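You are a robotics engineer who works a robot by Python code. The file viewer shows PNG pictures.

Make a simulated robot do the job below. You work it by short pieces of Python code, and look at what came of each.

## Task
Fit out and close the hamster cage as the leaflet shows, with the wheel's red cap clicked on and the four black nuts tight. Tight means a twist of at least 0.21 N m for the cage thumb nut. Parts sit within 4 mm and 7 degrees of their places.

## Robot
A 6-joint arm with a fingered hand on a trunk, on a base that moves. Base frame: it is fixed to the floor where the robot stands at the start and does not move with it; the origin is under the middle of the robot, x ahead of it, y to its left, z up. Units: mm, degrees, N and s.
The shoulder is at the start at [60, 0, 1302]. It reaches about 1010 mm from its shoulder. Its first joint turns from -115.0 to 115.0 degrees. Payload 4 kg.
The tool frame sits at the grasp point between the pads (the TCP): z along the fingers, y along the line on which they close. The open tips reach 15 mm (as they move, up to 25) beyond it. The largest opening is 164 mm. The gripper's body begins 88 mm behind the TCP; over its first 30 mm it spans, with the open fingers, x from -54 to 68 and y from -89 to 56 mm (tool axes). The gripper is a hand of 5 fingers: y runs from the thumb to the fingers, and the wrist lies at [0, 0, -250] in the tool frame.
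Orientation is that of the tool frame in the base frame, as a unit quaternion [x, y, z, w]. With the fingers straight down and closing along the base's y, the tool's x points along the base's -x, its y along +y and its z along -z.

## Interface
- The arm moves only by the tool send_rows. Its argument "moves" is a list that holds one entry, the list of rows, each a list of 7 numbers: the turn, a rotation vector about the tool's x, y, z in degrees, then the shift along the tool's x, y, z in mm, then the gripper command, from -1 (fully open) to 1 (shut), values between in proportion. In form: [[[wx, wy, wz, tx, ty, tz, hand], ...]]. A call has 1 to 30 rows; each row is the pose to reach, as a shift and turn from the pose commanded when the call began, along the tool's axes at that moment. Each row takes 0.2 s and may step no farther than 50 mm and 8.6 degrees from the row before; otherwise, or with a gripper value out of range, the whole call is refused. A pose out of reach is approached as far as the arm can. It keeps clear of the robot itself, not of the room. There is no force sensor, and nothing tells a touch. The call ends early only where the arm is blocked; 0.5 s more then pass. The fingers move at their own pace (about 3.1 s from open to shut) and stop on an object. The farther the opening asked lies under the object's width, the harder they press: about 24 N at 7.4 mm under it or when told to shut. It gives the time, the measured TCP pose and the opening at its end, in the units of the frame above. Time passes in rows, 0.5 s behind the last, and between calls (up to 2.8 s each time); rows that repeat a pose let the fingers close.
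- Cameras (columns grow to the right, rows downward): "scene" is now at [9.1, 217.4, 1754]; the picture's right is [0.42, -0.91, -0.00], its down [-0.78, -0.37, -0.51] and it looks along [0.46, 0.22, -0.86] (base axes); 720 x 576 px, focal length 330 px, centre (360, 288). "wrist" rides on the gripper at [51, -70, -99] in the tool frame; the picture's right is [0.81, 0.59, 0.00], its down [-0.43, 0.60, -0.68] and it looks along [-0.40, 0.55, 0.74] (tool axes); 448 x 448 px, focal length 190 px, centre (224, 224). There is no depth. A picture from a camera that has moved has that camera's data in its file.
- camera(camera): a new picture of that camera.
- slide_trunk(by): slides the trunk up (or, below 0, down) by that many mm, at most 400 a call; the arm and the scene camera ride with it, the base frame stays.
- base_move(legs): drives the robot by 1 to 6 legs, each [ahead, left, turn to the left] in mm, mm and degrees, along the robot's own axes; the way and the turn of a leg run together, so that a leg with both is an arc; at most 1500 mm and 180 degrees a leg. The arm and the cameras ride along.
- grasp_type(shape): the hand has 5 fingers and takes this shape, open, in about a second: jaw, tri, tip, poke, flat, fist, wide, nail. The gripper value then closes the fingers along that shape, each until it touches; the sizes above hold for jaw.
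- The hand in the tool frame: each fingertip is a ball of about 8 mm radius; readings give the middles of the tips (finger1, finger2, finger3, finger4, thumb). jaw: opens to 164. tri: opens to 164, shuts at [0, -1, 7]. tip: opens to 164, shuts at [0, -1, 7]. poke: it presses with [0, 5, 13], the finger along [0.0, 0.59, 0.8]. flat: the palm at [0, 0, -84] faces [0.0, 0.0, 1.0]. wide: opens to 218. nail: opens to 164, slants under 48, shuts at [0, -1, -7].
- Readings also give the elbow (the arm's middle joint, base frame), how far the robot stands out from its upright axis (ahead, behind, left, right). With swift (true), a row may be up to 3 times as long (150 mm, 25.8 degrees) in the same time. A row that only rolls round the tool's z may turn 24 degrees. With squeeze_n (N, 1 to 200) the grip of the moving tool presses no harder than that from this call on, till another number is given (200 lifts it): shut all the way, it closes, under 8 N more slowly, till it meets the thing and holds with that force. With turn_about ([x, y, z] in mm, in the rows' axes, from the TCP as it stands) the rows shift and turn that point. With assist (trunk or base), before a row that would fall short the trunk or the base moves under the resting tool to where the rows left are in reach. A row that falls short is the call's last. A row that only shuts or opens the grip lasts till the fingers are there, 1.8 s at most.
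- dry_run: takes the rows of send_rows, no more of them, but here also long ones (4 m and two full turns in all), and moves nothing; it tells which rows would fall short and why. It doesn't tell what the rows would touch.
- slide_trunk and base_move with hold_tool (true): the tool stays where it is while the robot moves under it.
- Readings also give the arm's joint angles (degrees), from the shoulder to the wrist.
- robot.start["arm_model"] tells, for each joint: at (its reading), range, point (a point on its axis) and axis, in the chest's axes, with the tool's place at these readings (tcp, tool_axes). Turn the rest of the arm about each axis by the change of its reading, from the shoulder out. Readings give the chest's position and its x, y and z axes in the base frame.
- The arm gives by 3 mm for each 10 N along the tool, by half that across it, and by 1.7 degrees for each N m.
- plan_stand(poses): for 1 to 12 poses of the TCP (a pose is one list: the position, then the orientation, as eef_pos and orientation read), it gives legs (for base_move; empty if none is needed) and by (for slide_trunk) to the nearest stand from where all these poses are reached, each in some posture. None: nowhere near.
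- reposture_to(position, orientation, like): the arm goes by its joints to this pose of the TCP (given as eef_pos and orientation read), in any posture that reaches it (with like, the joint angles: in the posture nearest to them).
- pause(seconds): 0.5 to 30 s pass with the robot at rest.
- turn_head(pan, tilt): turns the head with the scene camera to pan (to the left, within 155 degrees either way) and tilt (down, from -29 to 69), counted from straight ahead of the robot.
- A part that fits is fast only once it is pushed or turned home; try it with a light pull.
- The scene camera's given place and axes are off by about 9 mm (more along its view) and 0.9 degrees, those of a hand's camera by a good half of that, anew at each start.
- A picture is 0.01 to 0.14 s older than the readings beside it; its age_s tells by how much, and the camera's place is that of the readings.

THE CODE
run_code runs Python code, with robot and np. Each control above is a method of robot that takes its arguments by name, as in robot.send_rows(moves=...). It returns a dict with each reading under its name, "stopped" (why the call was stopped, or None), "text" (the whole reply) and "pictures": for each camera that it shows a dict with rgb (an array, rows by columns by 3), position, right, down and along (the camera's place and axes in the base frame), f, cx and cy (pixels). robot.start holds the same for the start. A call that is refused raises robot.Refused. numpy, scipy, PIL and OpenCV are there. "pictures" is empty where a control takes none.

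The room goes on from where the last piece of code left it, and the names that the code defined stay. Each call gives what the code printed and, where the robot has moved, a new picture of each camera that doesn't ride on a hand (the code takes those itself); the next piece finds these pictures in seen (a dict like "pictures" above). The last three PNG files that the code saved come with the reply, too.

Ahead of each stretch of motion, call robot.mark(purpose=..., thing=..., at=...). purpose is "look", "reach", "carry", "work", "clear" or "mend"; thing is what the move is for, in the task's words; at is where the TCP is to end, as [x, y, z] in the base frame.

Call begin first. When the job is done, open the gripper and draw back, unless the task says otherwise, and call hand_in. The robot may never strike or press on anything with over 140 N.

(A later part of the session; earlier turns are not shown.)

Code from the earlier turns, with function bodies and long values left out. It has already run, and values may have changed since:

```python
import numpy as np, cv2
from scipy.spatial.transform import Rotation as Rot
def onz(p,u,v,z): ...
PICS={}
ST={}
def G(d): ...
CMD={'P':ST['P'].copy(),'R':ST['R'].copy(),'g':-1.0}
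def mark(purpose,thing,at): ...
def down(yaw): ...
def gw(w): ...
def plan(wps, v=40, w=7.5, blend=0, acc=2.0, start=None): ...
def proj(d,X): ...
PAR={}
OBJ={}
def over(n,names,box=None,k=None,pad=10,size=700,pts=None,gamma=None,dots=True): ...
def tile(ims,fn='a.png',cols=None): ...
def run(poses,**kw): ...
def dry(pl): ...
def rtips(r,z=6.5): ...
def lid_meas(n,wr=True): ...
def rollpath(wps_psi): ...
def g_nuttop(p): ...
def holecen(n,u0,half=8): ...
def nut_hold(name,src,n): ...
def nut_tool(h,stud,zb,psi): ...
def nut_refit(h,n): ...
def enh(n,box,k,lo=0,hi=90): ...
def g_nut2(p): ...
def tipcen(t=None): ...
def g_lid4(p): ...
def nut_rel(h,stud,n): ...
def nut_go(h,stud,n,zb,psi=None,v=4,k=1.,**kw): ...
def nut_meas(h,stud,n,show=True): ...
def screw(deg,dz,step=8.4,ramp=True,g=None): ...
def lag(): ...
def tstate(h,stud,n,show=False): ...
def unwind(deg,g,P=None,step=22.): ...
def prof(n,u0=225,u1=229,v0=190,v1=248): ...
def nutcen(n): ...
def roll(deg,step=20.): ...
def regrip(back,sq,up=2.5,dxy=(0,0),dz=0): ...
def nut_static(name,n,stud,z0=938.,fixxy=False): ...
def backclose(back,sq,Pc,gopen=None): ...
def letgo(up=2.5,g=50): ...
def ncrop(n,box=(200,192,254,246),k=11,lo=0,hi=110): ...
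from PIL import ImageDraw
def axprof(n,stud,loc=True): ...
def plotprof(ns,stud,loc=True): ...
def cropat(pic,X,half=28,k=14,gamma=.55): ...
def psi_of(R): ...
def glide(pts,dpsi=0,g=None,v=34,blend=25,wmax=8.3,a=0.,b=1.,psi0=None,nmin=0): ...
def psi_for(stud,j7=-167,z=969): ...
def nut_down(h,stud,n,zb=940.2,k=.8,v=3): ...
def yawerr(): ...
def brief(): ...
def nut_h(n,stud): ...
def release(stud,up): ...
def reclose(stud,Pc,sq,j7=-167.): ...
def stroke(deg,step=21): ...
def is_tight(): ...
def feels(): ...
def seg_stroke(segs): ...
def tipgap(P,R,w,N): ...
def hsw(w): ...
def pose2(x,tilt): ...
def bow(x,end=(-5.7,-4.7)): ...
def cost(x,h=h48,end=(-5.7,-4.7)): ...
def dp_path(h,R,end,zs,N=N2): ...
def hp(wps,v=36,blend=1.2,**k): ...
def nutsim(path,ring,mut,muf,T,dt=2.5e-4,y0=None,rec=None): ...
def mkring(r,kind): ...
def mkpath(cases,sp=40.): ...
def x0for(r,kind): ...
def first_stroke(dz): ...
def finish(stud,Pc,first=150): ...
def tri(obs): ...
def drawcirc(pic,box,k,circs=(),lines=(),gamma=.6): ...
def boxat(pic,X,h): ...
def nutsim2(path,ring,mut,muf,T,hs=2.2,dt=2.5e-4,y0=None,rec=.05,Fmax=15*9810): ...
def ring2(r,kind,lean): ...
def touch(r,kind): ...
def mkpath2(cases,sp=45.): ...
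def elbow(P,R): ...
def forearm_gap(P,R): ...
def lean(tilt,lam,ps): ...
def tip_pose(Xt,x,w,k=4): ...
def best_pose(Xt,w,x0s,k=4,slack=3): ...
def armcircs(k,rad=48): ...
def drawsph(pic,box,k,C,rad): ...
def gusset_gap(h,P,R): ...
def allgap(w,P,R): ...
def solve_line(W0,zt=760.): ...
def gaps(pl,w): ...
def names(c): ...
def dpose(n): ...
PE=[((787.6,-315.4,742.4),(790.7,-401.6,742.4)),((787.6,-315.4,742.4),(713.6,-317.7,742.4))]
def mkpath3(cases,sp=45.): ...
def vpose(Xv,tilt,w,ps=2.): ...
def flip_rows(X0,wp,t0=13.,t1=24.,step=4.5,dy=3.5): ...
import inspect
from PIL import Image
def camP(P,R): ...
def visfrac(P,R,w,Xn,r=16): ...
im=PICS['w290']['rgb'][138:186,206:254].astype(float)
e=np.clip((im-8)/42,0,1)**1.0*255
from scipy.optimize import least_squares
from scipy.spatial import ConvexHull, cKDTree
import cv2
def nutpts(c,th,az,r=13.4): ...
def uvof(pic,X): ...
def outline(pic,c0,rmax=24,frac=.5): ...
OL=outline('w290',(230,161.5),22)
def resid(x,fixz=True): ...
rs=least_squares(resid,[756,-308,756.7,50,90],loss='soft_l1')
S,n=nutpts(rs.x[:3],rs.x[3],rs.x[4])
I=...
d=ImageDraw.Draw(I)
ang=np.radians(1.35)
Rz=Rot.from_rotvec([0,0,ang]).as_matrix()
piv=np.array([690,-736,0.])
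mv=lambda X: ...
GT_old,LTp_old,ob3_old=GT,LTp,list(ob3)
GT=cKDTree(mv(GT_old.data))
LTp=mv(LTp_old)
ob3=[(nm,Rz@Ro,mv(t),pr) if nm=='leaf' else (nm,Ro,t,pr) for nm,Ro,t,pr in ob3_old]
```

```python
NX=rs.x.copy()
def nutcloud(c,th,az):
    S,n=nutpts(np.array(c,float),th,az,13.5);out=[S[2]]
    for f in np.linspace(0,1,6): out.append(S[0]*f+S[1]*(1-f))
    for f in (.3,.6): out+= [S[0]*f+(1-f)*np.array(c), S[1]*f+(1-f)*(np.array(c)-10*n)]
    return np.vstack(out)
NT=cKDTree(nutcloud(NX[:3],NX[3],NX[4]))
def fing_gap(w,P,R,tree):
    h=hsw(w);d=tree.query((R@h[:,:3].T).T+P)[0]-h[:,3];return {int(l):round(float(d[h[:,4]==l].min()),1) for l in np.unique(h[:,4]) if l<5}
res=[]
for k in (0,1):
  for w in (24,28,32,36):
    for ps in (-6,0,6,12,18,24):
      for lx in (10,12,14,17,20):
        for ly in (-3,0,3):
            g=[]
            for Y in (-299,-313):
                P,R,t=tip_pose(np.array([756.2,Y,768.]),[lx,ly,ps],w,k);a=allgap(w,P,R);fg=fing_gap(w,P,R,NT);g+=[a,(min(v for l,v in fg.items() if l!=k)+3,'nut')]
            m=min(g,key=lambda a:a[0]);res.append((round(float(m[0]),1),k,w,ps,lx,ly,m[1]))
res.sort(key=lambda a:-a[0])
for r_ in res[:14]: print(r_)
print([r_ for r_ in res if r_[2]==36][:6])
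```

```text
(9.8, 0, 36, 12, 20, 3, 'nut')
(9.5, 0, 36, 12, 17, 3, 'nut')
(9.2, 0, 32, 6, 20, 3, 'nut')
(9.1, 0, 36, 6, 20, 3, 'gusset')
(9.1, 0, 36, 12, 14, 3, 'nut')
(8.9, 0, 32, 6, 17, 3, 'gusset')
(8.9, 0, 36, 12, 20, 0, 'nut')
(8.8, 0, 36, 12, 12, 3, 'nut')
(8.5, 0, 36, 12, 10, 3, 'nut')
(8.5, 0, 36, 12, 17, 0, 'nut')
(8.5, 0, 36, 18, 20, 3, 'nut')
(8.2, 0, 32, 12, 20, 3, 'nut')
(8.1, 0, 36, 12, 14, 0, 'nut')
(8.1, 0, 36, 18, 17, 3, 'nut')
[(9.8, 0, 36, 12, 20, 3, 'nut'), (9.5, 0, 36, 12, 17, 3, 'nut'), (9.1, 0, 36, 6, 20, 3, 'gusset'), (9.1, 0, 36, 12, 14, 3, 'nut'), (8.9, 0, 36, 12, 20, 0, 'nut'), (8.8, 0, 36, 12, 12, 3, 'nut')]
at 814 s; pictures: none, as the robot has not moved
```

```python
for lx in (6,8,10,12,14):
    for ly in (-2,0,2):
        R=lean(np.hypot(lx,ly),np.degrees(np.arctan2(ly,lx)),12.);t=rtips(26.5);P=np.array([756,-323,0.])-R@np.array([0,0,6.5]);P[2]+=753.5-((R@t.T).T+P)[:,2].min()
        print(lx,ly,allgap(37,P,R),round(forearm_gap(P,R),1),np.round(((R@t.T).T+P)[:,2],1))
xx=[12,2,12.]
Pa,Ra,ta=tip_pose(np.array([756.2,-298.5,768.]),xx,37,0);Pb,Rb,tb=tip_pose(np.array([756.2,-313,768.]),xx,37,0)
print(np.round(ta,1),np.round(Pa,1),np.round(Pb,1))
pl=plan([(Pa+[6,0,18],Ra,None),(Pa,Ra,None,.45),(Pb,Rb,None,.2)],v=16,blend=.8);gaps(pl,37);print(dry(pl))
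for p in pl: print(np.round(p[0],1),fing_gap(37,p[0],p[1],NT))
```

```text
6 -2 (-10.4, ('leaf', 6)) -8.6 [758.6 755.2 753.5 755.8 758.9]
6 0 (-9.9, ('leaf', 6)) -8.1 [757.4 754.2 753.5 756.3 758.7]
6 2 (-9.4, ('leaf', 6)) -7.5 [756.6 753.5 753.9 757.2 758.9]
8 -2 (-2.1, ('leaf', 6)) -2.1 [759.9 755.5 753.5 756.7 760.7]
8 0 (np.float64(-1.58211482282735), 'fore') -1.6 [758.7 754.4 753.5 757.3 760.5]
8 2 (-1.0, ('leaf', 6)) -0.9 [757.7 753.5 753.7 758.  760.5]
10 -2 (np.float64(3.88784374281677), 'fore') 3.9 [761.2 755.7 753.5 757.6 762.4]
10 0 (np.float64(4.372065877139846), 'fore') 4.4 [760.  754.6 753.5 758.2 762.2]
10 2 (np.float64(5.179592235975726), 'fore') 5.2 [758.8 753.6 753.5 758.7 762. ]
12 -2 (np.float64(7.019895980078839), 'gusset') 9.3 [762.5 755.9 753.5 758.6 764.1]
12 0 (np.float64(8.726786615418732), 'gusset') 9.8 [761.3 754.8 753.5 759.1 763.9]
12 2 (np.float64(10.597208184115885), 'gusset') 10.9 [760.1 753.8 753.5 759.6 763.7]
14 -2 (np.float64(7.468509011196321), 'gusset') 14.1 [763.7 756.1 753.5 759.5 765.8]
14 0 (np.float64(9.21579247179509), 'gusset') 14.8 [762.6 755.1 753.5 760.  765.6]
14 2 (np.float64(11.114806838630379), 'gusset') 16.0 [761.4 754.  753.5 760.6 765.4]
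[[ 756.2 -298.5  768. ]
 [ 786.5 -301.9  761.7]
 [ 793.  -332.3  761.4]
 [ 766.6 -347.8  767.5]
 [ 743.9 -326.9  771.6]] [ 770.6 -321.3  772.4] [ 770.6 -335.8  772.4]
min gap 10.0 gusset row 11 of 12 [16, 18, 21, 22, 22, 19, 17, 15, 13, 11, 10, 10]
dry: ['every row is in reach']
True
[ 792.1 -328.9  792.6] {0: 21.9, 1: 36.8, 2: 46.5, 3: 40.4, 4: 25.1}
[ 786.1 -326.   791.8] {0: 18.6, 1: 31.3, 2: 41.2, 3: 36.0, 4: 21.8}
[ 778.8 -322.6  789.6] {0: 15.6, 1: 24.8, 2: 34.3, 3: 30.2, 4: 17.9}
[ 774.7 -321.3  784.8] {0: 12.4, 1: 19.6, 2: 28.9, 3: 25.5, 4: 13.7}
[ 772.6 -321.3  778.6] {0: 9.2, 1: 15.1, 2: 24.8, 3: 22.1, 4: 9.2}
[ 771.1 -322.   773.9] {0: 6.2, 1: 11.9, 2: 22.6, 3: 21.0, 4: 6.5}
[ 770.6 -324.3  772.4] {0: 3.6, 1: 10.4, 2: 23.1, 3: 22.7, 4: 6.7}
[ 770.6 -327.2  772.4] {0: 1.0, 1: 10.0, 2: 24.8, 3: 25.6, 4: 8.5}
[ 770.6 -330.1  772.4] {0: -1.4, 1: 9.9, 2: 26.6, 3: 28.4, 4: 10.5}
[ 770.6 -333.1  772.4] {0: -3.8, 1: 10.2, 2: 28.6, 3: 31.3, 4: 12.7}
[ 770.6 -335.1  772.4] {0: -5.8, 1: 10.4, 2: 30.0, 3: 33.3, 4: 14.4}
[ 770.6 -335.8  772.4] {0: -6.4, 1: 10.5, 2: 30.5, 3: 33.9, 4: 14.9}
at 814 s; pictures: scene
```

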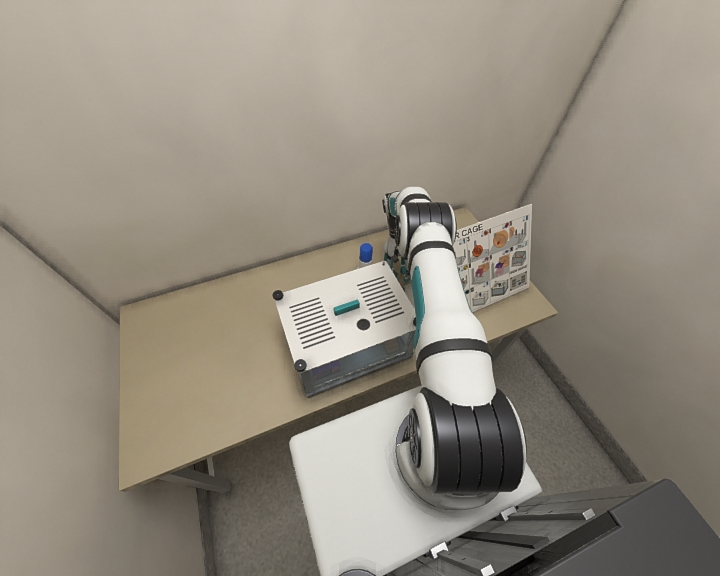

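```python
mark('mend','third black nut',Pb)
n=run(pl);print(np.round((ST['R']@np.array(ST['tips']).T).T+ST['P'],1))
Image.fromarray(PICS['w%d'%n]['rgb']).resize((896,896),Image.BICUBIC).save('a.png')
Image.fromarray(np.array(cropat('w%d'%n,[756,-323,752],40,11))).save('b.png')
```

```text
pic 291 t 816.1 stopped None P [ 769.9 -335.7  773.1] err [-0.7  0.   0.7] rot err [ 0.1 -0.1 -0.2] w 37.2 q [ 22.2  73.7   0.   67.8  -8.3  49.  -28.3] chest [ 179.5  -86.4 1249.3]
[[ 755.7 -312.8  767.1]
 [ 785.3 -316.6  762.5]
 [ 791.9 -346.5  762.4]
 [ 766.2 -362.1  768.5]
 [ 741.8 -341.3  771.7]]
at 816 s; pictures: scene, a.png, b.png
```

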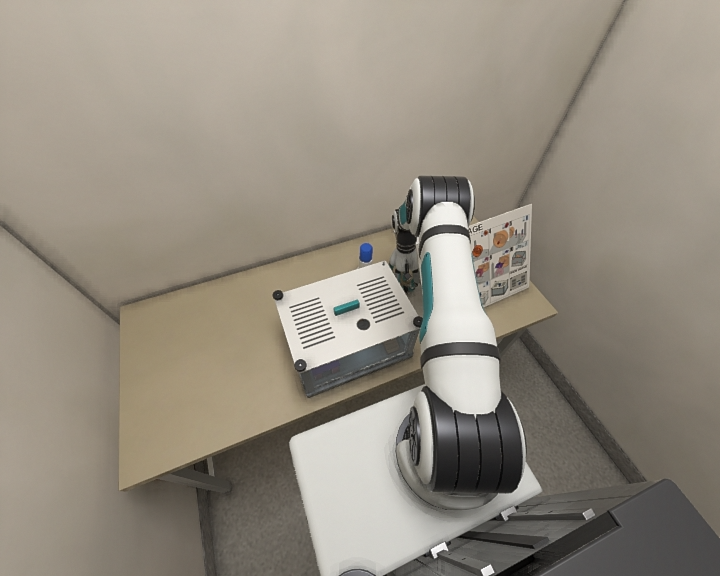

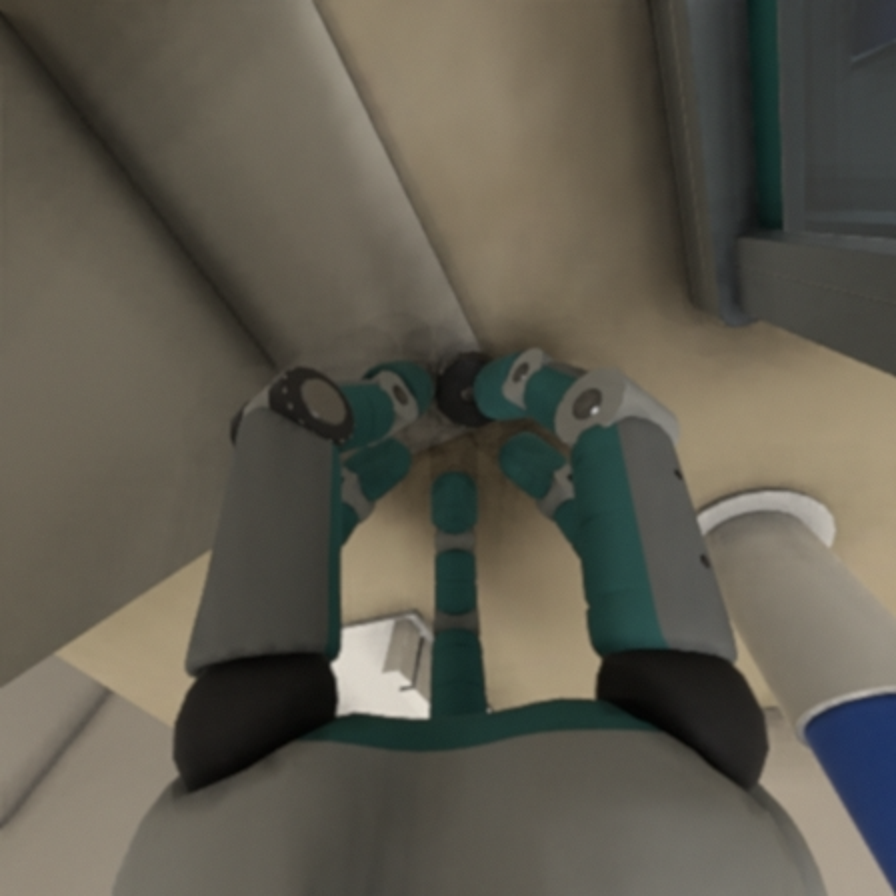

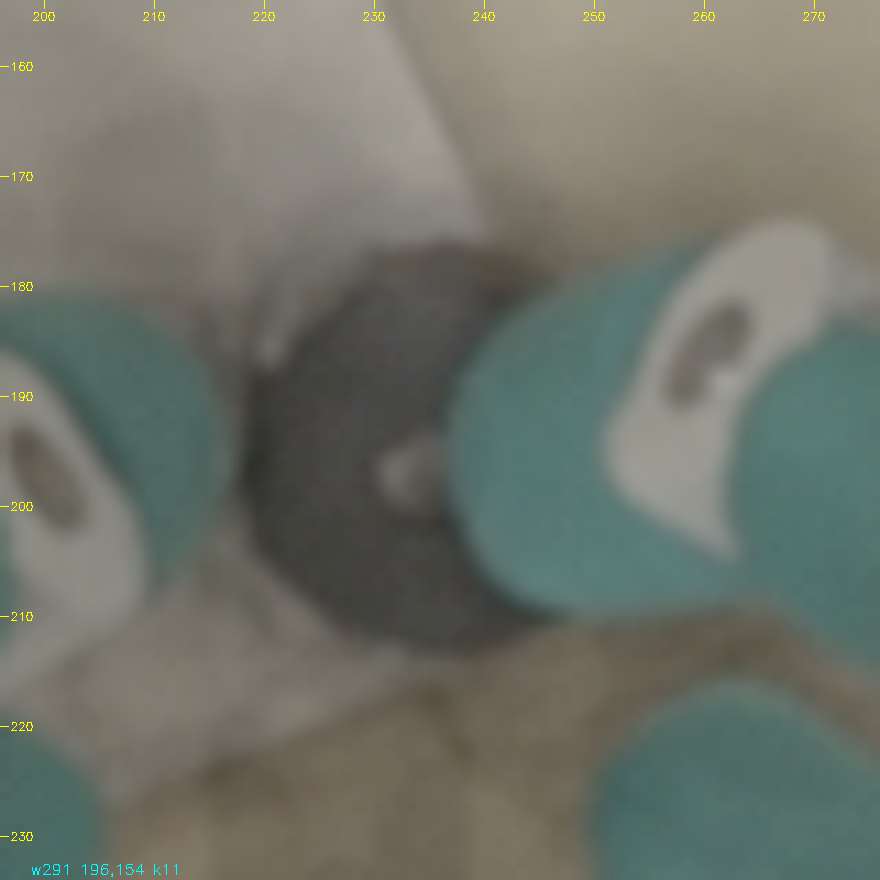

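```python
for z in (756.4,758): print(np.round(onz('w291',234.4,197.2,z),1))
c=onz('w291',234.4,197.2,757.5)
A=drawcirc('w291',(205,165,265,225),14,circs=[(c,13.4),(c-[0,0,10],13.4),(c,3)],lines=[(mv(p),mv(q)) for p,q in PE],gamma=.5)
B_=drawcirc('w291',(205,165,265,225),14,gamma=.4)
tile([A,B_],'a.png',2)
```

```text
[ 755.6 -324.7  756.4]
[ 755.  -324.3  758. ]
a.png [(840, 840), (840, 840)]
at 816 s; pictures: a.png
```

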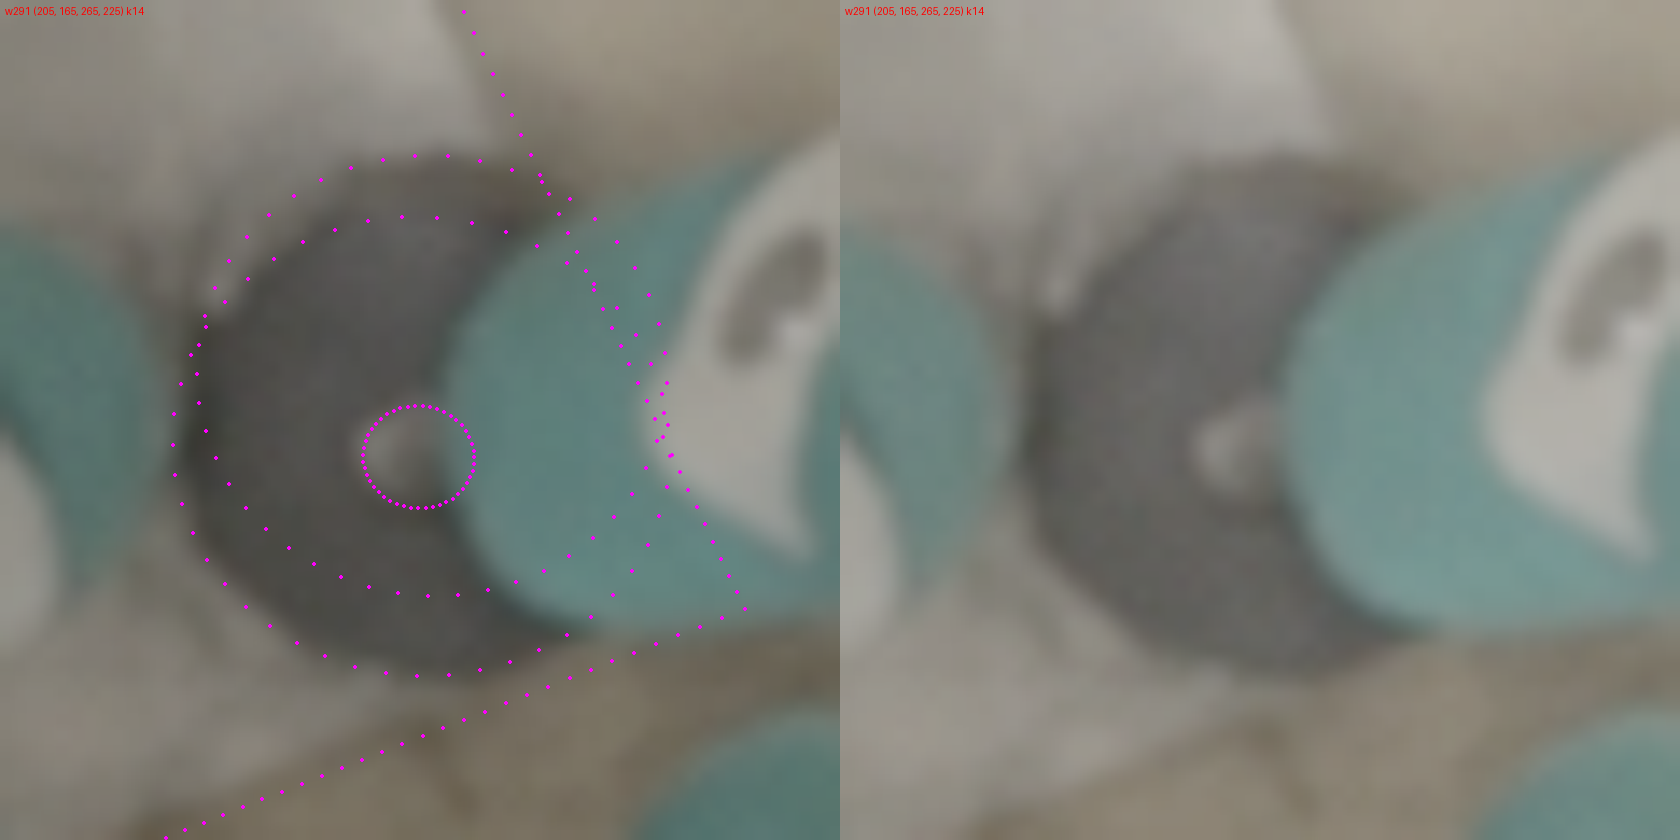

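```python
NU=np.array([755.3,-324.5,757.]);NT=cKDTree(nutcloud(NU,0,0))
def cpose(x,y,zlow,lx,ly,ps=12.,w=37):
    R=lean(np.hypot(lx,ly),np.degrees(np.arctan2(ly,lx)),ps);t=rtips(w/2+8);P=np.array([x,y,0.])-R@np.array([0,0,6.5]);P[2]+=zlow-((R@t.T).T+P)[:,2].min();return P,R
for X in (800,810,820,830,840): print(X,allgap(37,np.array([X,-326,755.]),down(12.)),round(forearm_gap(np.array([X,-326,755.]),down(12.)),1))
Pc0,Rc0=cpose(758.5,-325.8,765.5,10.5,1.5);Pc1,Rc1=cpose(758.5,-325.8,751.3,9.7,1.2)
pl=plan([(Pc0,Rc0,None,.7),(Pc1,Rc1,None,.4)],v=12,blend=.5);gaps(pl,37);print(dry(pl))
for p in pl: print(np.round(p[0],1),fing_gap(37,p[0],p[1],NT))
print(np.round((Rc1@rtips(26.5).T).T+Pc1,1))
```

```text
800 (np.float64(0.7062534867798576), 'fore') 0.7
810 (np.float64(7.34683641390135), 'fore') 7.3
820 (np.float64(13.622456051040018), 'fore') 13.6
830 (np.float64(19.478392317095896), 'fore') 19.5
840 (18.0, ('holder', 11)) 24.9
min gap 4.0 fore row 6 of 7 [10, 9, 9, 8, 7, 5, 4]
dry: ['every row is in reach']
True
[ 769.2 -334.4  772.9] {0: 3.6, 1: 11.6, 2: 22.0, 3: 19.9, 4: 9.3}
[ 764.9 -330.5  774.3] {0: 6.1, 1: 10.1, 2: 17.0, 3: 16.2, 4: 10.6}
[ 760.2 -326.1  774.9] {0: 9.5, 1: 9.3, 2: 11.6, 3: 12.6, 4: 12.0}
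[ 759.7 -325.6  770.8] {0: 7.0, 1: 7.8, 2: 9.7, 3: 9.8, 4: 8.8}
[ 759.6 -325.7  766.1] {0: 4.5, 1: 7.2, 2: 9.3, 3: 7.8, 4: 5.5}
[ 759.6 -325.7  762.7] {0: 3.5, 1: 7.2, 2: 9.3, 3: 7.2, 4: 3.7}
[ 759.6 -325.7  761.6] {0: 3.3, 1: 7.2, 2: 9.3, 3: 7.1, 4: 3.3}
[[ 745.4 -302.8  756.9]
 [ 775.9 -306.1  751.8]
 [ 782.4 -336.6  751.3]
 [ 755.8 -352.1  756.2]
 [ 733.  -331.3  759.6]]
at 816 s; pictures: scene
```

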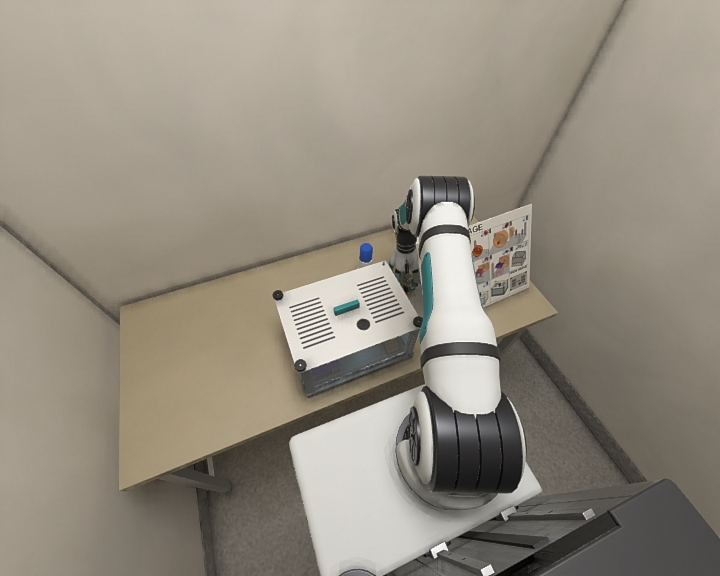

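```python
Pc0,Rc0=cpose(758.5,-325.8,765.5,10.8,1.5);Pc1,Rc1=cpose(758.5,-325.8,751.2,10.2,1.3)
pl=plan([(Pc0,Rc0,None,.7),(Pc1,Rc1,None,.4)],v=12,blend=.5);gaps(pl,37)
mark('mend','third black nut',Pc1)
n=run(pl);print(np.round((ST['R']@np.array(ST['tips']).T).T+ST['P'],1))
Image.fromarray(drawcirc('w%d'%n,(180,160,290,270),8,circs=[(NU,13.4),(NU,3)],gamma=.5)).save('a.png')
```

```text
min gap 5.4 fore row 6 of 7 [10, 9, 9, 9, 8, 6, 5]
pic 292 t 817.7 stopped None P [ 758.6 -325.3  762.5] err [-1.   0.3  0.9] rot err [ 0.1  0.  -0.1] w 37.2 q [ 22.3  72.4   0.   72.6  -7.2  44.1 -28.9] chest [ 179.6  -86.4 1249.3]
[[ 744.6 -302.3  756.5]
 [ 774.3 -306.   752.6]
 [ 781.  -335.9  752.3]
 [ 755.1 -351.6  757.5]
 [ 730.6 -331.   760.3]]
at 818 s; pictures: scene, a.png
```

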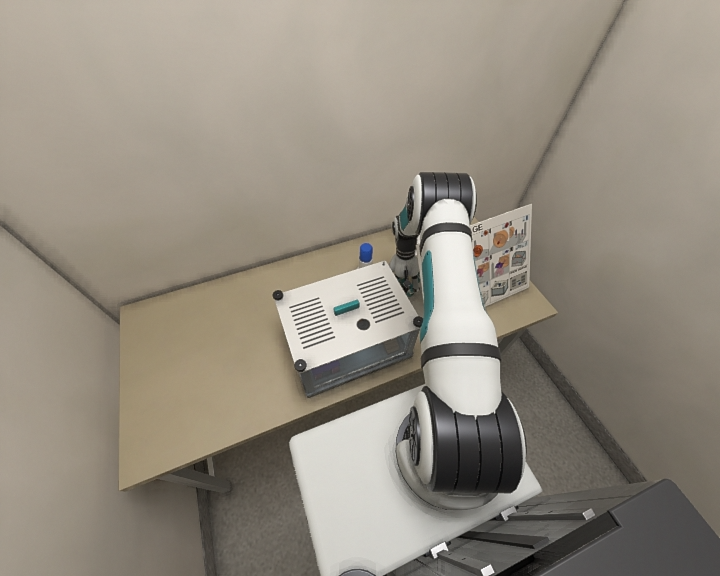

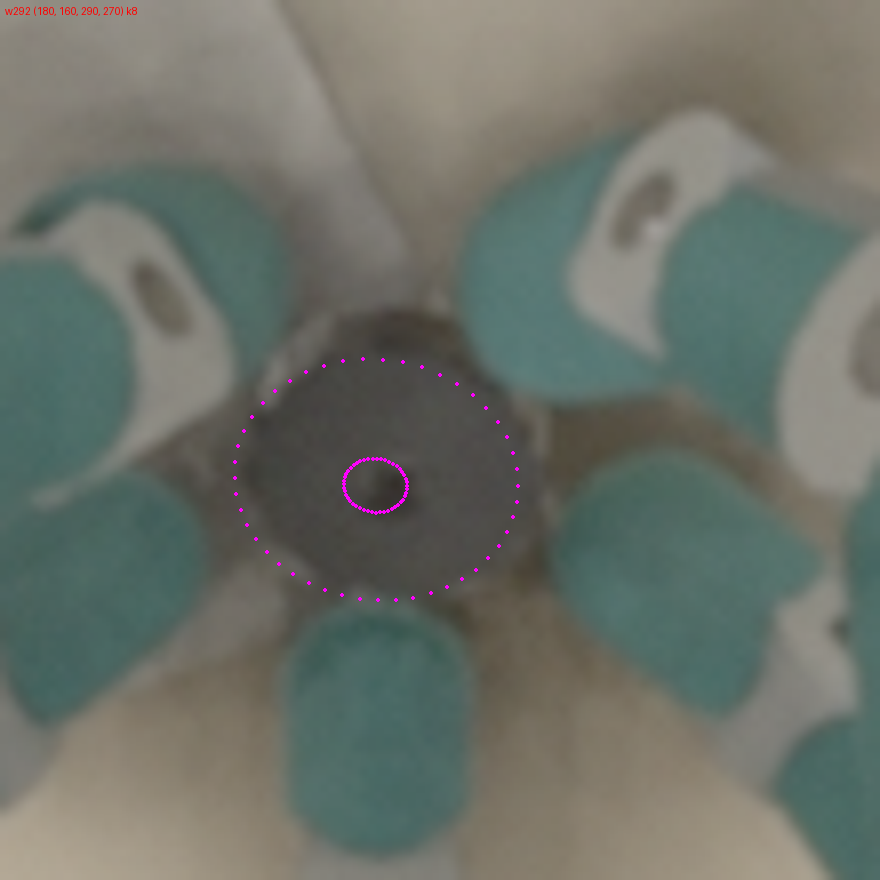

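```python
wps=[]
for X,zl,lx,vf in [(766,750.3,8.9,.55),(776,749.8,7.2,.6),(790,749.8,5.2,.6),(806,749.8,3.2,.9),(832,749.6,0.001,1)]:
    P,R=cpose(X,-326,zl,lx,lx*.12);wps.append((P,R,None,vf));print(np.round(P,1),np.round(((R@rtips(26.5).T).T+P)[:,2],1))
pl=plan(wps,v=6.5,blend=.8);gaps(pl,37);print(dry(pl),len(pl))
mark('mend','third black nut',wps[-1][0])
n=run(pl);print(np.round((ST['R']@np.array(ST['tips']).T).T+ST['P'],1))
A=drawcirc('w%d'%n,(180,160,290,270),8,circs=[([826.4,-323.5,754.1],13.4),([826.4,-323.5,754.1],3)],gamma=.5)
tile([A,np.array(Image.fromarray(PICS['w%d'%n]['rgb']).resize((880,880),Image.BICUBIC))],'a.png',2)
```

```text
[ 767.  -325.9  760.3] [755.5 750.7 750.3 754.8 758. ]
[ 776.8 -325.9  759.1] [754.  750.2 749.8 753.4 756. ]
[ 790.6 -325.9  758.3] [752.8 750.1 749.8 752.4 754.3]
[ 806.4 -326.   757.6] [751.7 750.  749.8 751.4 752.6]
[ 832.  -326.   756.1] [749.6 749.6 749.6 749.6 749.6]
min gap 5.5 fore row 0 of 17 [6, 6, 6, 7, 7, 8, 9, 10, 11, 12, 14, 15, 17, 19, 20, 20, 19]
dry: ['every row is in reach']
True 17
pic 293 t 821.5 stopped None P [ 832.3 -326.1  756.5] err [ 0.3 -0.1  0.4] rot err [-0.   0.2 -0. ] w 37.7 q [ 21.6  76.4   0.   63.8  -0.2  39.6 -33.6] chest [ 179.6  -86.3 1249.3]
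[[ 819.5 -303.   748.6]
 [ 849.5 -306.6  749.9]
 [ 856.5 -337.6  750.8]
 [ 829.8 -352.3  750.5]
 [ 805.2 -331.7  749.3]]
a.png [(880, 880), (880, 880)]
at 822 s; pictures: scene, a.png
```

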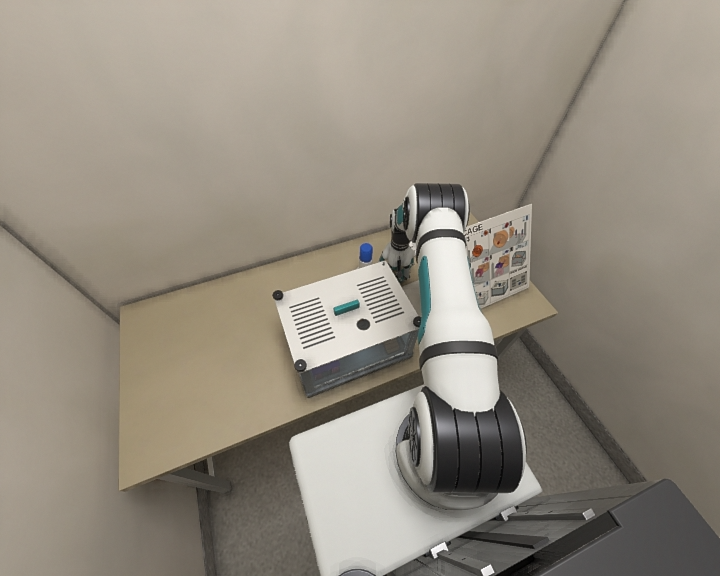

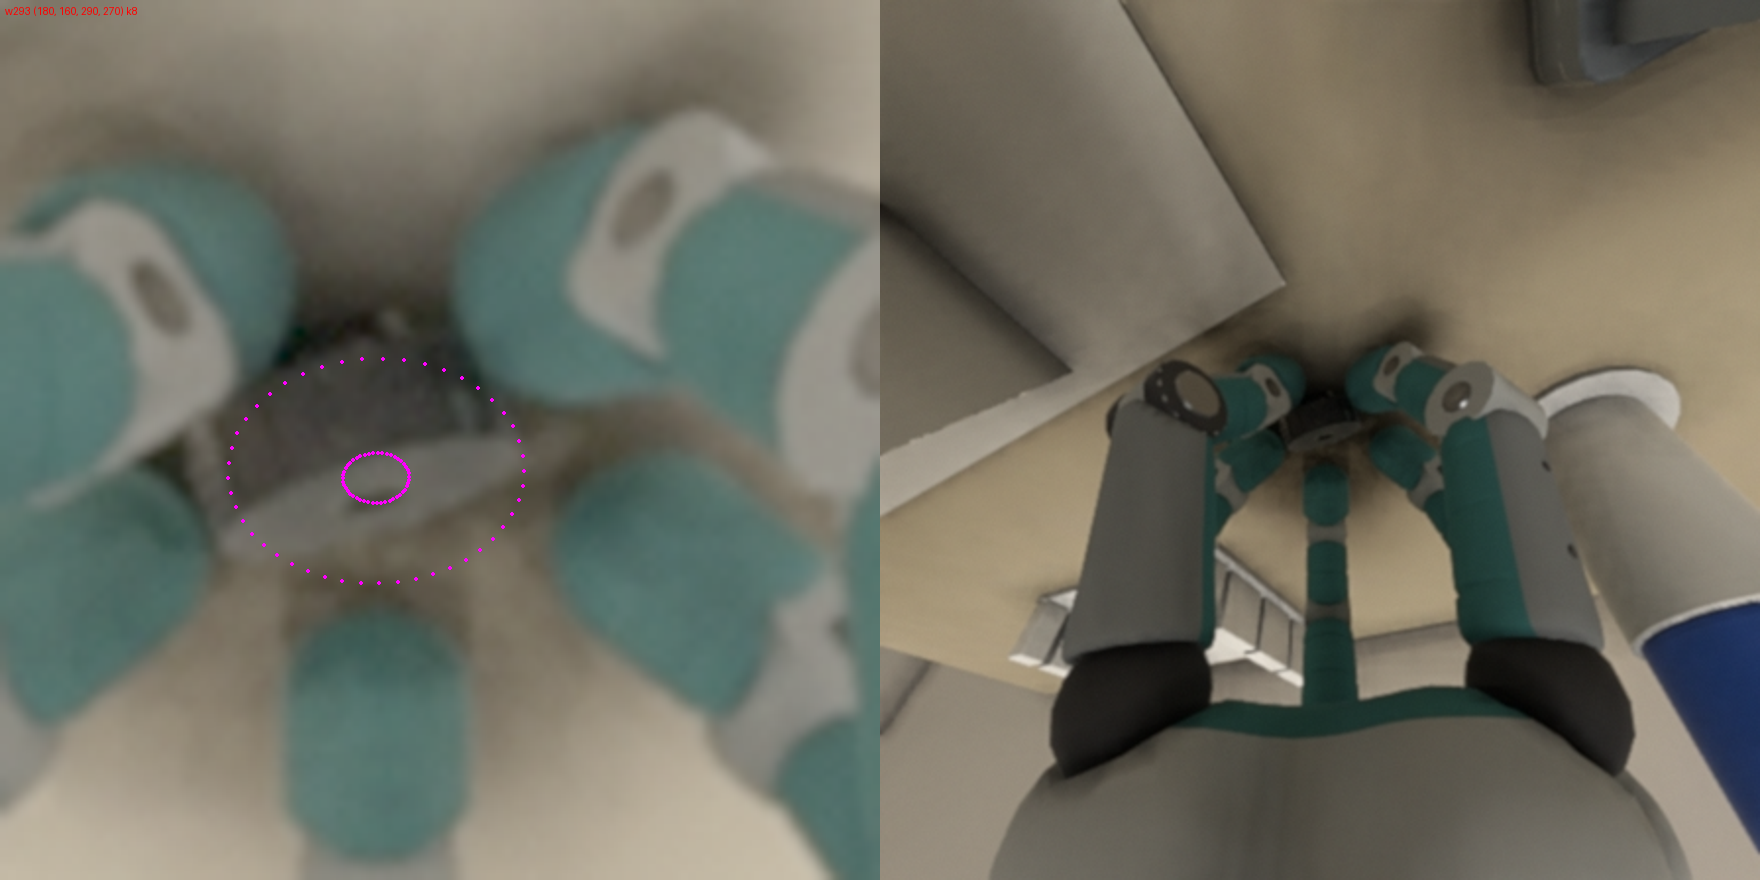

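```python
pic='w293';k=8;b=(180,160)
pts=np.array([(222,535),(260,505),(320,473),(400,447),(480,433),(550,428),(580,432),(540,462),(470,500),(400,530),(320,553),(250,560)])/k+b-.5
hole=np.array([375,497])/k+b-.5
def res2(x):
    S,n_=nutpts(x[:3],x[3],x[4]);uv=uvof(pic,S[0]);H=ConvexHull(uv);d=(pts@H.equations[:,:2].T+H.equations[:,2]).max(1)
    return np.r_[d,.7*(uvof(pic,x[:3])[0]-hole),(np.vstack(S[:3])[:,2].min()-740.1)*1.]
r2=least_squares(res2,[834,-326,756,40,0],loss='soft_l1');print(np.round(r2.x,1),np.round(r2.fun,1))
S,n_=nutpts(r2.x[:3],r2.x[3],r2.x[4]);print('hub low',np.round(S[2][np.argmin(S[2][:,2])],1),'rim low',np.round(S[1][np.argmin(S[1][:,2])],1))
I=Image.fromarray(drawcirc(pic,(180,160,290,270),8,gamma=.5));d=ImageDraw.Draw(I)
for s,col in zip(S,['magenta','cyan','yellow','red']):
    for u,v in uvof(pic,s): x,y=(u+.5-180)*8,(v+.5-160)*8;d.ellipse([x-2,y-2,x+2,y+2],fill=col)
I.save('a.png')
NT=cKDTree(nutcloud(r2.x[:3],r2.x[3],r2.x[4]));print(fing_gap(37,ST['P'],ST['R'],NT))
```

```text
[ 825.2 -321.9  757.5   66.1   -5.7] [ 2.7  0.5  0.2 -0.2 -0.2  2.7  5.8  1.  -0.5 -0.2  0.3  1.6  1.2 -0.8  1.1]
hub low [ 815.3 -320.9  745.4] rim low [ 821.5 -321.5  741.2]
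{0: -2.7, 1: 13.8, 2: 21.7, 3: 11.2, 4: -0.5}
at 822 s; pictures: a.png
```

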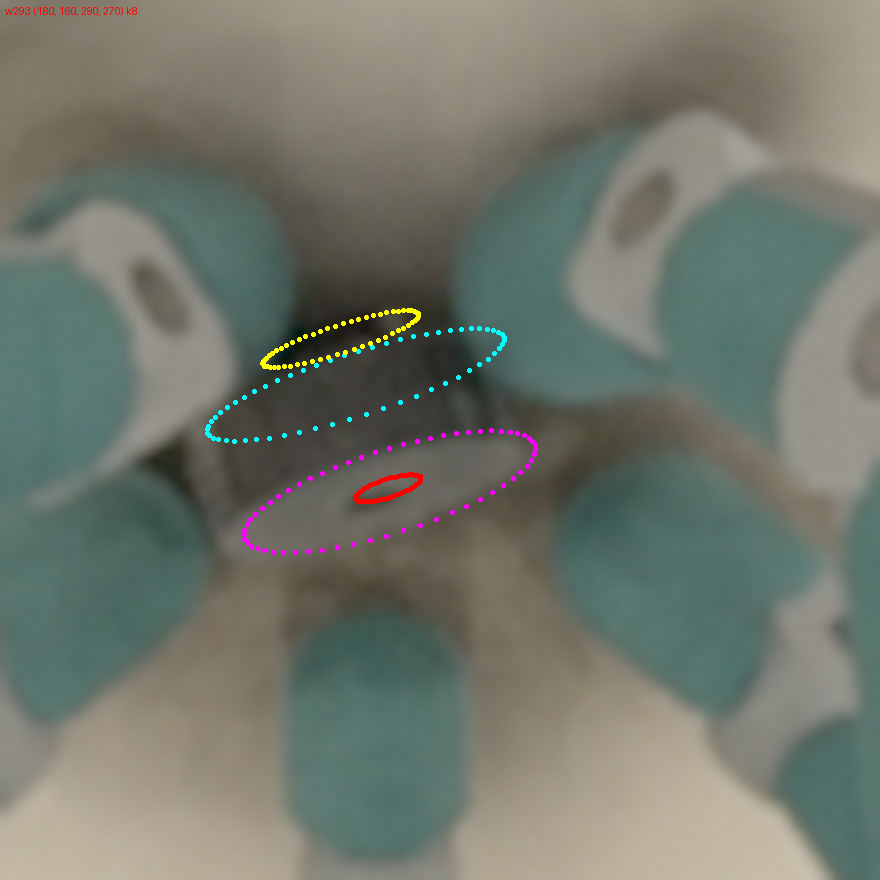

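```python
r2=least_squares(res2,[830,-324,755,36,-5],loss='soft_l1',bounds=([800,-350,740,0,-60],[860,-300,770,50,60]));print(np.round(r2.x,1),np.round(r2.fun,1))
S,n_=nutpts(r2.x[:3],r2.x[3],r2.x[4]);print('hub low',np.round(S[2][np.argmin(S[2][:,2])],1),'rim low',np.round(S[1][np.argmin(S[1][:,2])],1))
I=Image.fromarray(drawcirc(pic,(180,160,290,270),8,gamma=.5));d=ImageDraw.Draw(I)
for s,col in zip(S,['magenta','cyan','yellow','red']):
    for u,v in uvof(pic,s): x,y=(u+.5-180)*8,(v+.5-160)*8;d.ellipse([x-2,y-2,x+2,y+2],fill=col)
I.save('a.png')
NT=cKDTree(nutcloud(r2.x[:3],r2.x[3],r2.x[4]));print(fing_gap(37,ST['P'],ST['R'],NT))
```

```text
[ 826.5 -322.1  756.9   35.3    3.9] [ 3.   0.5  0.1 -0.2 -0.1  2.7  5.8  1.  -0.5 -0.1  0.5  2.   1.4 -0.2  0.9]
hub low [ 824.1 -322.3  741.5] rim low [ 831.7 -321.7  741. ]
{0: -1.1, 1: 9.6, 2: 14.9, 3: 10.2, 4: -0.3}
at 822 s; pictures: a.png
```

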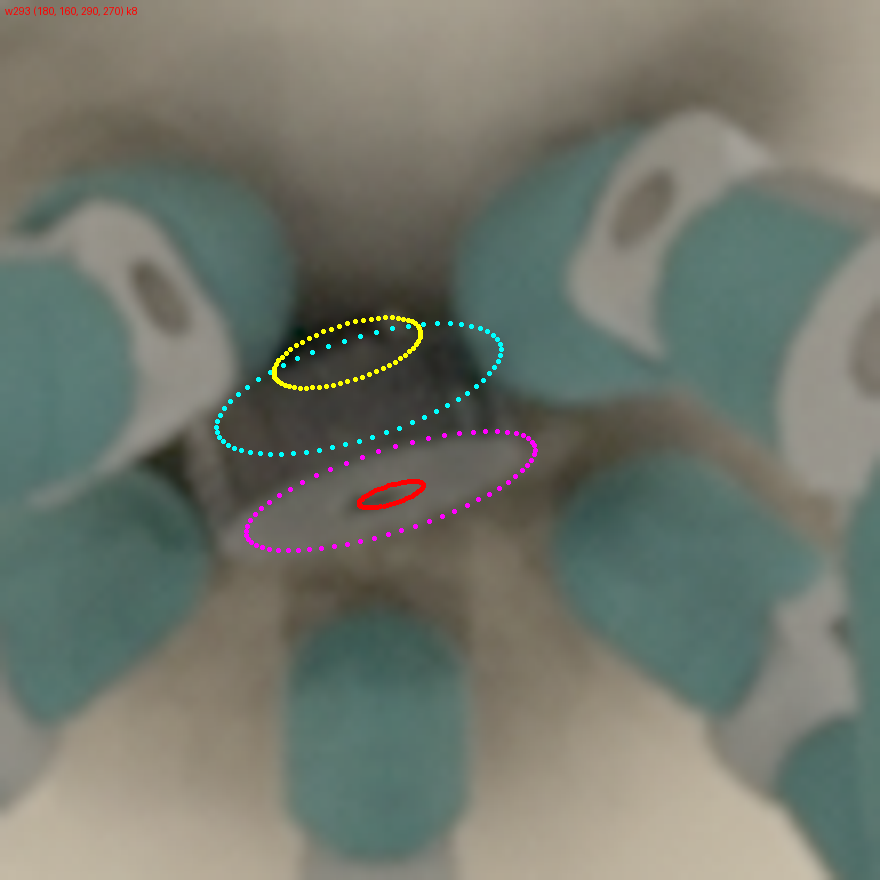

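```python
P1=np.array([818.6,-323.6,755.6]);R1=down(12.)
pl=plan([(P1,R1,None)],v=4);gaps(pl,37)
mark('mend','third black nut',P1)
n=run(pl);print(np.round((ST['R']@np.array(ST['tips']).T).T+ST['P'],1))
cc=np.r_[ST['P'][:2],754.1]
tile([drawcirc('w%d'%n,(180,160,290,270),8,circs=[(cc,13.4),(cc,3)],gamma=.5),drawcirc('w%d'%n,(180,160,290,270),8,gamma=.45)],'a.png',2)
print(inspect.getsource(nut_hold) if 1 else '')
```

```text
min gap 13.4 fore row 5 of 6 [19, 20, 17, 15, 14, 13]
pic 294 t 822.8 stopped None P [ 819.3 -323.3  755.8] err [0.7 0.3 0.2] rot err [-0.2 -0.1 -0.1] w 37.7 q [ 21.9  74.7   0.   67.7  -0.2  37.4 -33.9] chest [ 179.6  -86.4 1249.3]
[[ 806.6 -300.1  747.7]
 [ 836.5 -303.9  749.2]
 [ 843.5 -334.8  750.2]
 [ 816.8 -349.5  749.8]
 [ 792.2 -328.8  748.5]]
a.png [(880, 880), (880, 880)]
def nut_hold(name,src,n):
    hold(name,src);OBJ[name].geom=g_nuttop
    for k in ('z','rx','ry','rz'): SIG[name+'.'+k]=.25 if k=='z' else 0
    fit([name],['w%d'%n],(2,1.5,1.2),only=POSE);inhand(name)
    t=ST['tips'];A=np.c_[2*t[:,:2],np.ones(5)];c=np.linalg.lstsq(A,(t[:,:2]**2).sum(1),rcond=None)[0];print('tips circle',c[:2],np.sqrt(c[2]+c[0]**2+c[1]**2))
at 823 s; pictures: scene, a.png
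```

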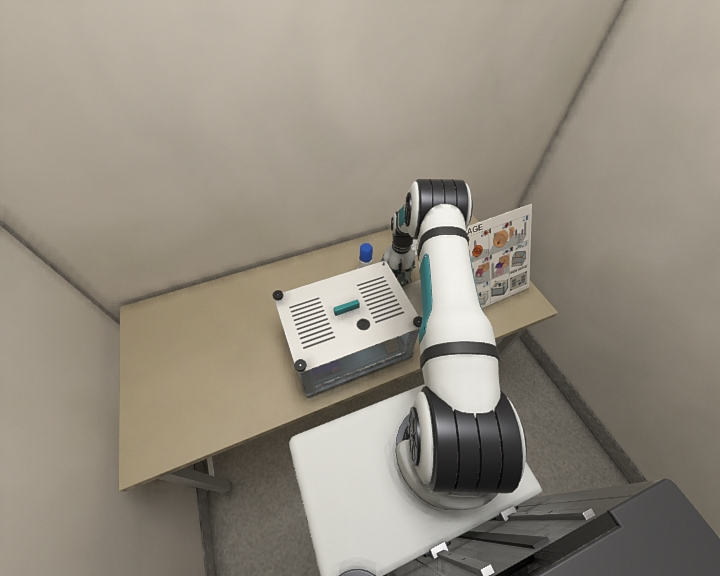

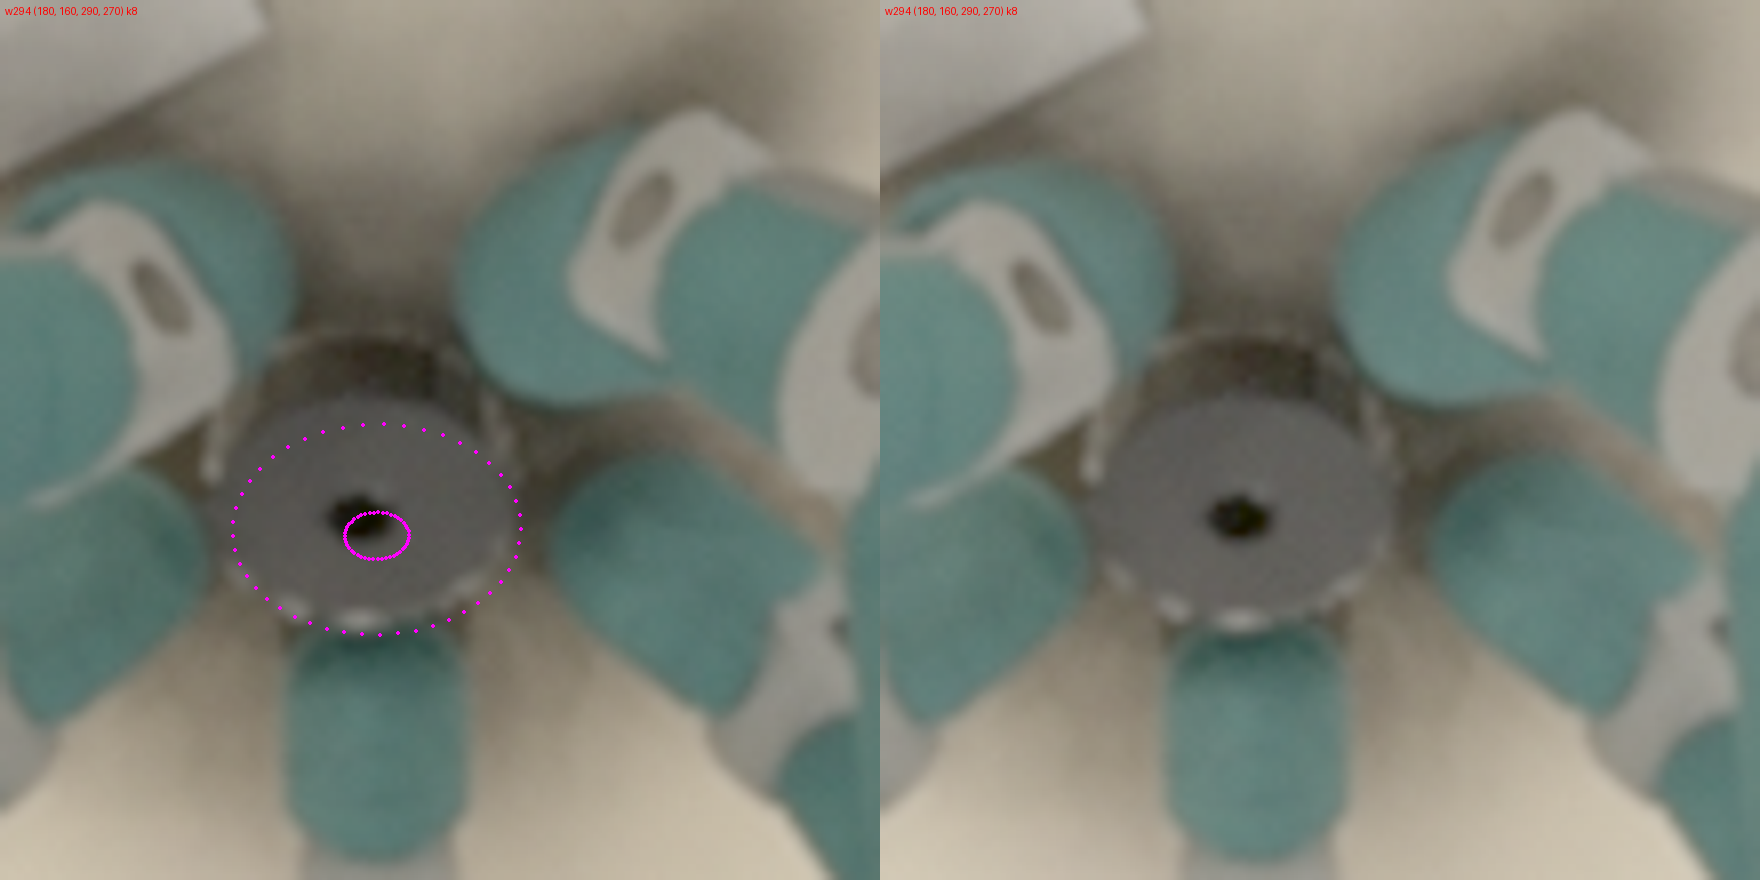

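```python
c=onz('w294',224.3,224.3,754.1);print(np.round(c,1),'tipcen',tipcen(), 'err',ST['P']-CMD['P'])
```

```text
[ 816.5 -323.9  754.1] tipcen (array([-0.1, -0.6]), np.float64(26.639891638646773)) err [0.7 0.3 0.2]
at 823 s; pictures: none, as the robot has not moved
```

```python
RZL=Rot.from_rotvec([0,0,np.radians(1.35)]).as_matrix();PIVL=np.array([690,-736,0.])
def mv(X): return (np.asarray(X,float)-PIVL)@RZL.T+PIVL
def Rz(d): return Rot.from_rotvec([0,0,np.radians(d)]).as_matrix()
import types,dis
mine=set('S A B_ c d k b pic pts hole res res2 NT NX NU piv ang I e im s a rs r2 OL outline resid uvof nutpts cpose camP visfrac wps xx tw cc mv nutcloud fing_gap Xn uv P R t g m n n_ f u v x y z w ps lx ly X Y fg col vf zl p pl Pa Pb Ra Rb ta tb r_ dx dy P1 R1 Rz'.split())
def gl(co):
    out={i.argval for i in dis.get_instructions(co) if i.opname in('LOAD_GLOBAL','LOAD_NAME')}
    for c_ in co.co_consts:
        if isinstance(c_,types.CodeType): out|=gl(c_)
    return out
for nm_,f_ in list(globals().items()):
    fs=[f_] if isinstance(f_,types.FunctionType) else ([q for q in vars(f_).values() if isinstance(q,types.FunctionType)] if isinstance(f_,type) and f_.__module__==gl.__module__ else [])
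    for q in fs:
        if q.__globals__ is globals() or q.__module__==gl.__module__:
            h_=gl(q.__code__)&mine
            if h_: print(nm_,q.__name__,h_)
print(np.round(Rz(90),2),np.round(down(12.),2))
```

```text
horiz horiz {'Rz'}
fkT fkT {'Rz'}
drive drive {'Rz'}
peg_at peg_at {'Rz'}
plat_at plat_at {'Rz'}
roll roll {'Rz'}
ramp_at ramp_at {'Rz'}
house_at house_at {'Rz'}
roof_at roof_at {'Rz'}
poseB poseB {'Rz'}
pan_at pan_at {'Rz'}
postzoom postzoom {'Rz'}
slotframe slotframe {'Rz'}
lp lp {'piv'}
lid_at lid_at {'Rz'}
_vis0 visible {'Rz'}
screw screw {'Rz'}
unwind unwind {'Rz'}
glide glide {'Rz'}
first_stroke first_stroke {'Rz'}
visfrac visfrac {'camP'}
resid resid {'OL', 'nutpts', 'uvof'}
nutcloud nutcloud {'nutpts'}
res2 res2 {'uvof', 'pts', 'pic', 'nutpts', 'hole'}
[[ 0. -1.  0.]
 [ 1.  0.  0.]
 [ 0.  0.  1.]] [[-0.2  1.   0. ]
 [ 1.   0.2  0. ]
 [ 0.   0.  -1. ]]
at 823 s; pictures: none, as the robot has not moved
```

```python
R1=down(12.);P1=np.array([816.2,-324.1,753.7])
mark('reach','third black nut',P1)
n=run([((CMD['P']+P1)/2,R1,CMD['g']),(P1,R1,gw(34)),(P1,R1,gw(27)),(P1,R1,gw(18))],squeeze_n=5)
print(np.round(ST['tips'],1),tipcen(),ST['w'])
PAR['nut2.x'],PAR['nut2.y']=float(ST['P'][0]),float(ST['P'][1])
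nut_hold('nutH4','nut2',n);nut_refit('nutH4',n)
tile([over('w%d'%n,['nutH4'],(180,160,290,270),8,gamma=.5),over('w%d'%n,[],(180,160,290,270),8,gamma=.45,dots=False)],'a.png',2)
```

```text
pic 295 t 824.4 stopped None P [ 815.8 -324.2  755.1] err [-0.4 -0.1  1.4] rot err [-0.   0.2 -0.1] w 27.1 q [ 22.1  74.5   0.   68.4  -0.2  37.  -34. ] chest [ 179.5  -86.3 1249.3]
[[ 19.3  -6.1   6.3]
 [ 11.8  16.4   5.5]
 [-11.8  16.2   5.2]
 [-19.   -5.8   6.3]
 [ -0.4 -19.8   6.1]] (array([0.2, 0.1]), np.float64(20.03230690489208)) 27.1
nutH4 {'x': '0.22+-1.75', 'y': '0.28+-1.44', 'z': '14.96+-0.25', 'h': np.float64(14.07), 'r': np.float64(13.82)}
nutH4     {'w295': (2, 0.06)}
nutH4 world origin [ 816.  -323.9  740.1] axis [-0.  0.  1.] tilt from vertical 0.0 | in tool [ 0.2  0.3 15. ] axis [-0. -0. -1.] tilt 0.2
tips circle [0.2 0.1] 20.03230690489208
hole px [226.8 227.8] in tool [np.float64(-0.18), np.float64(0.52), np.float64(14.95)]
a.png [(880, 880), (880, 880)]
at 824 s; pictures: scene, a.png
```

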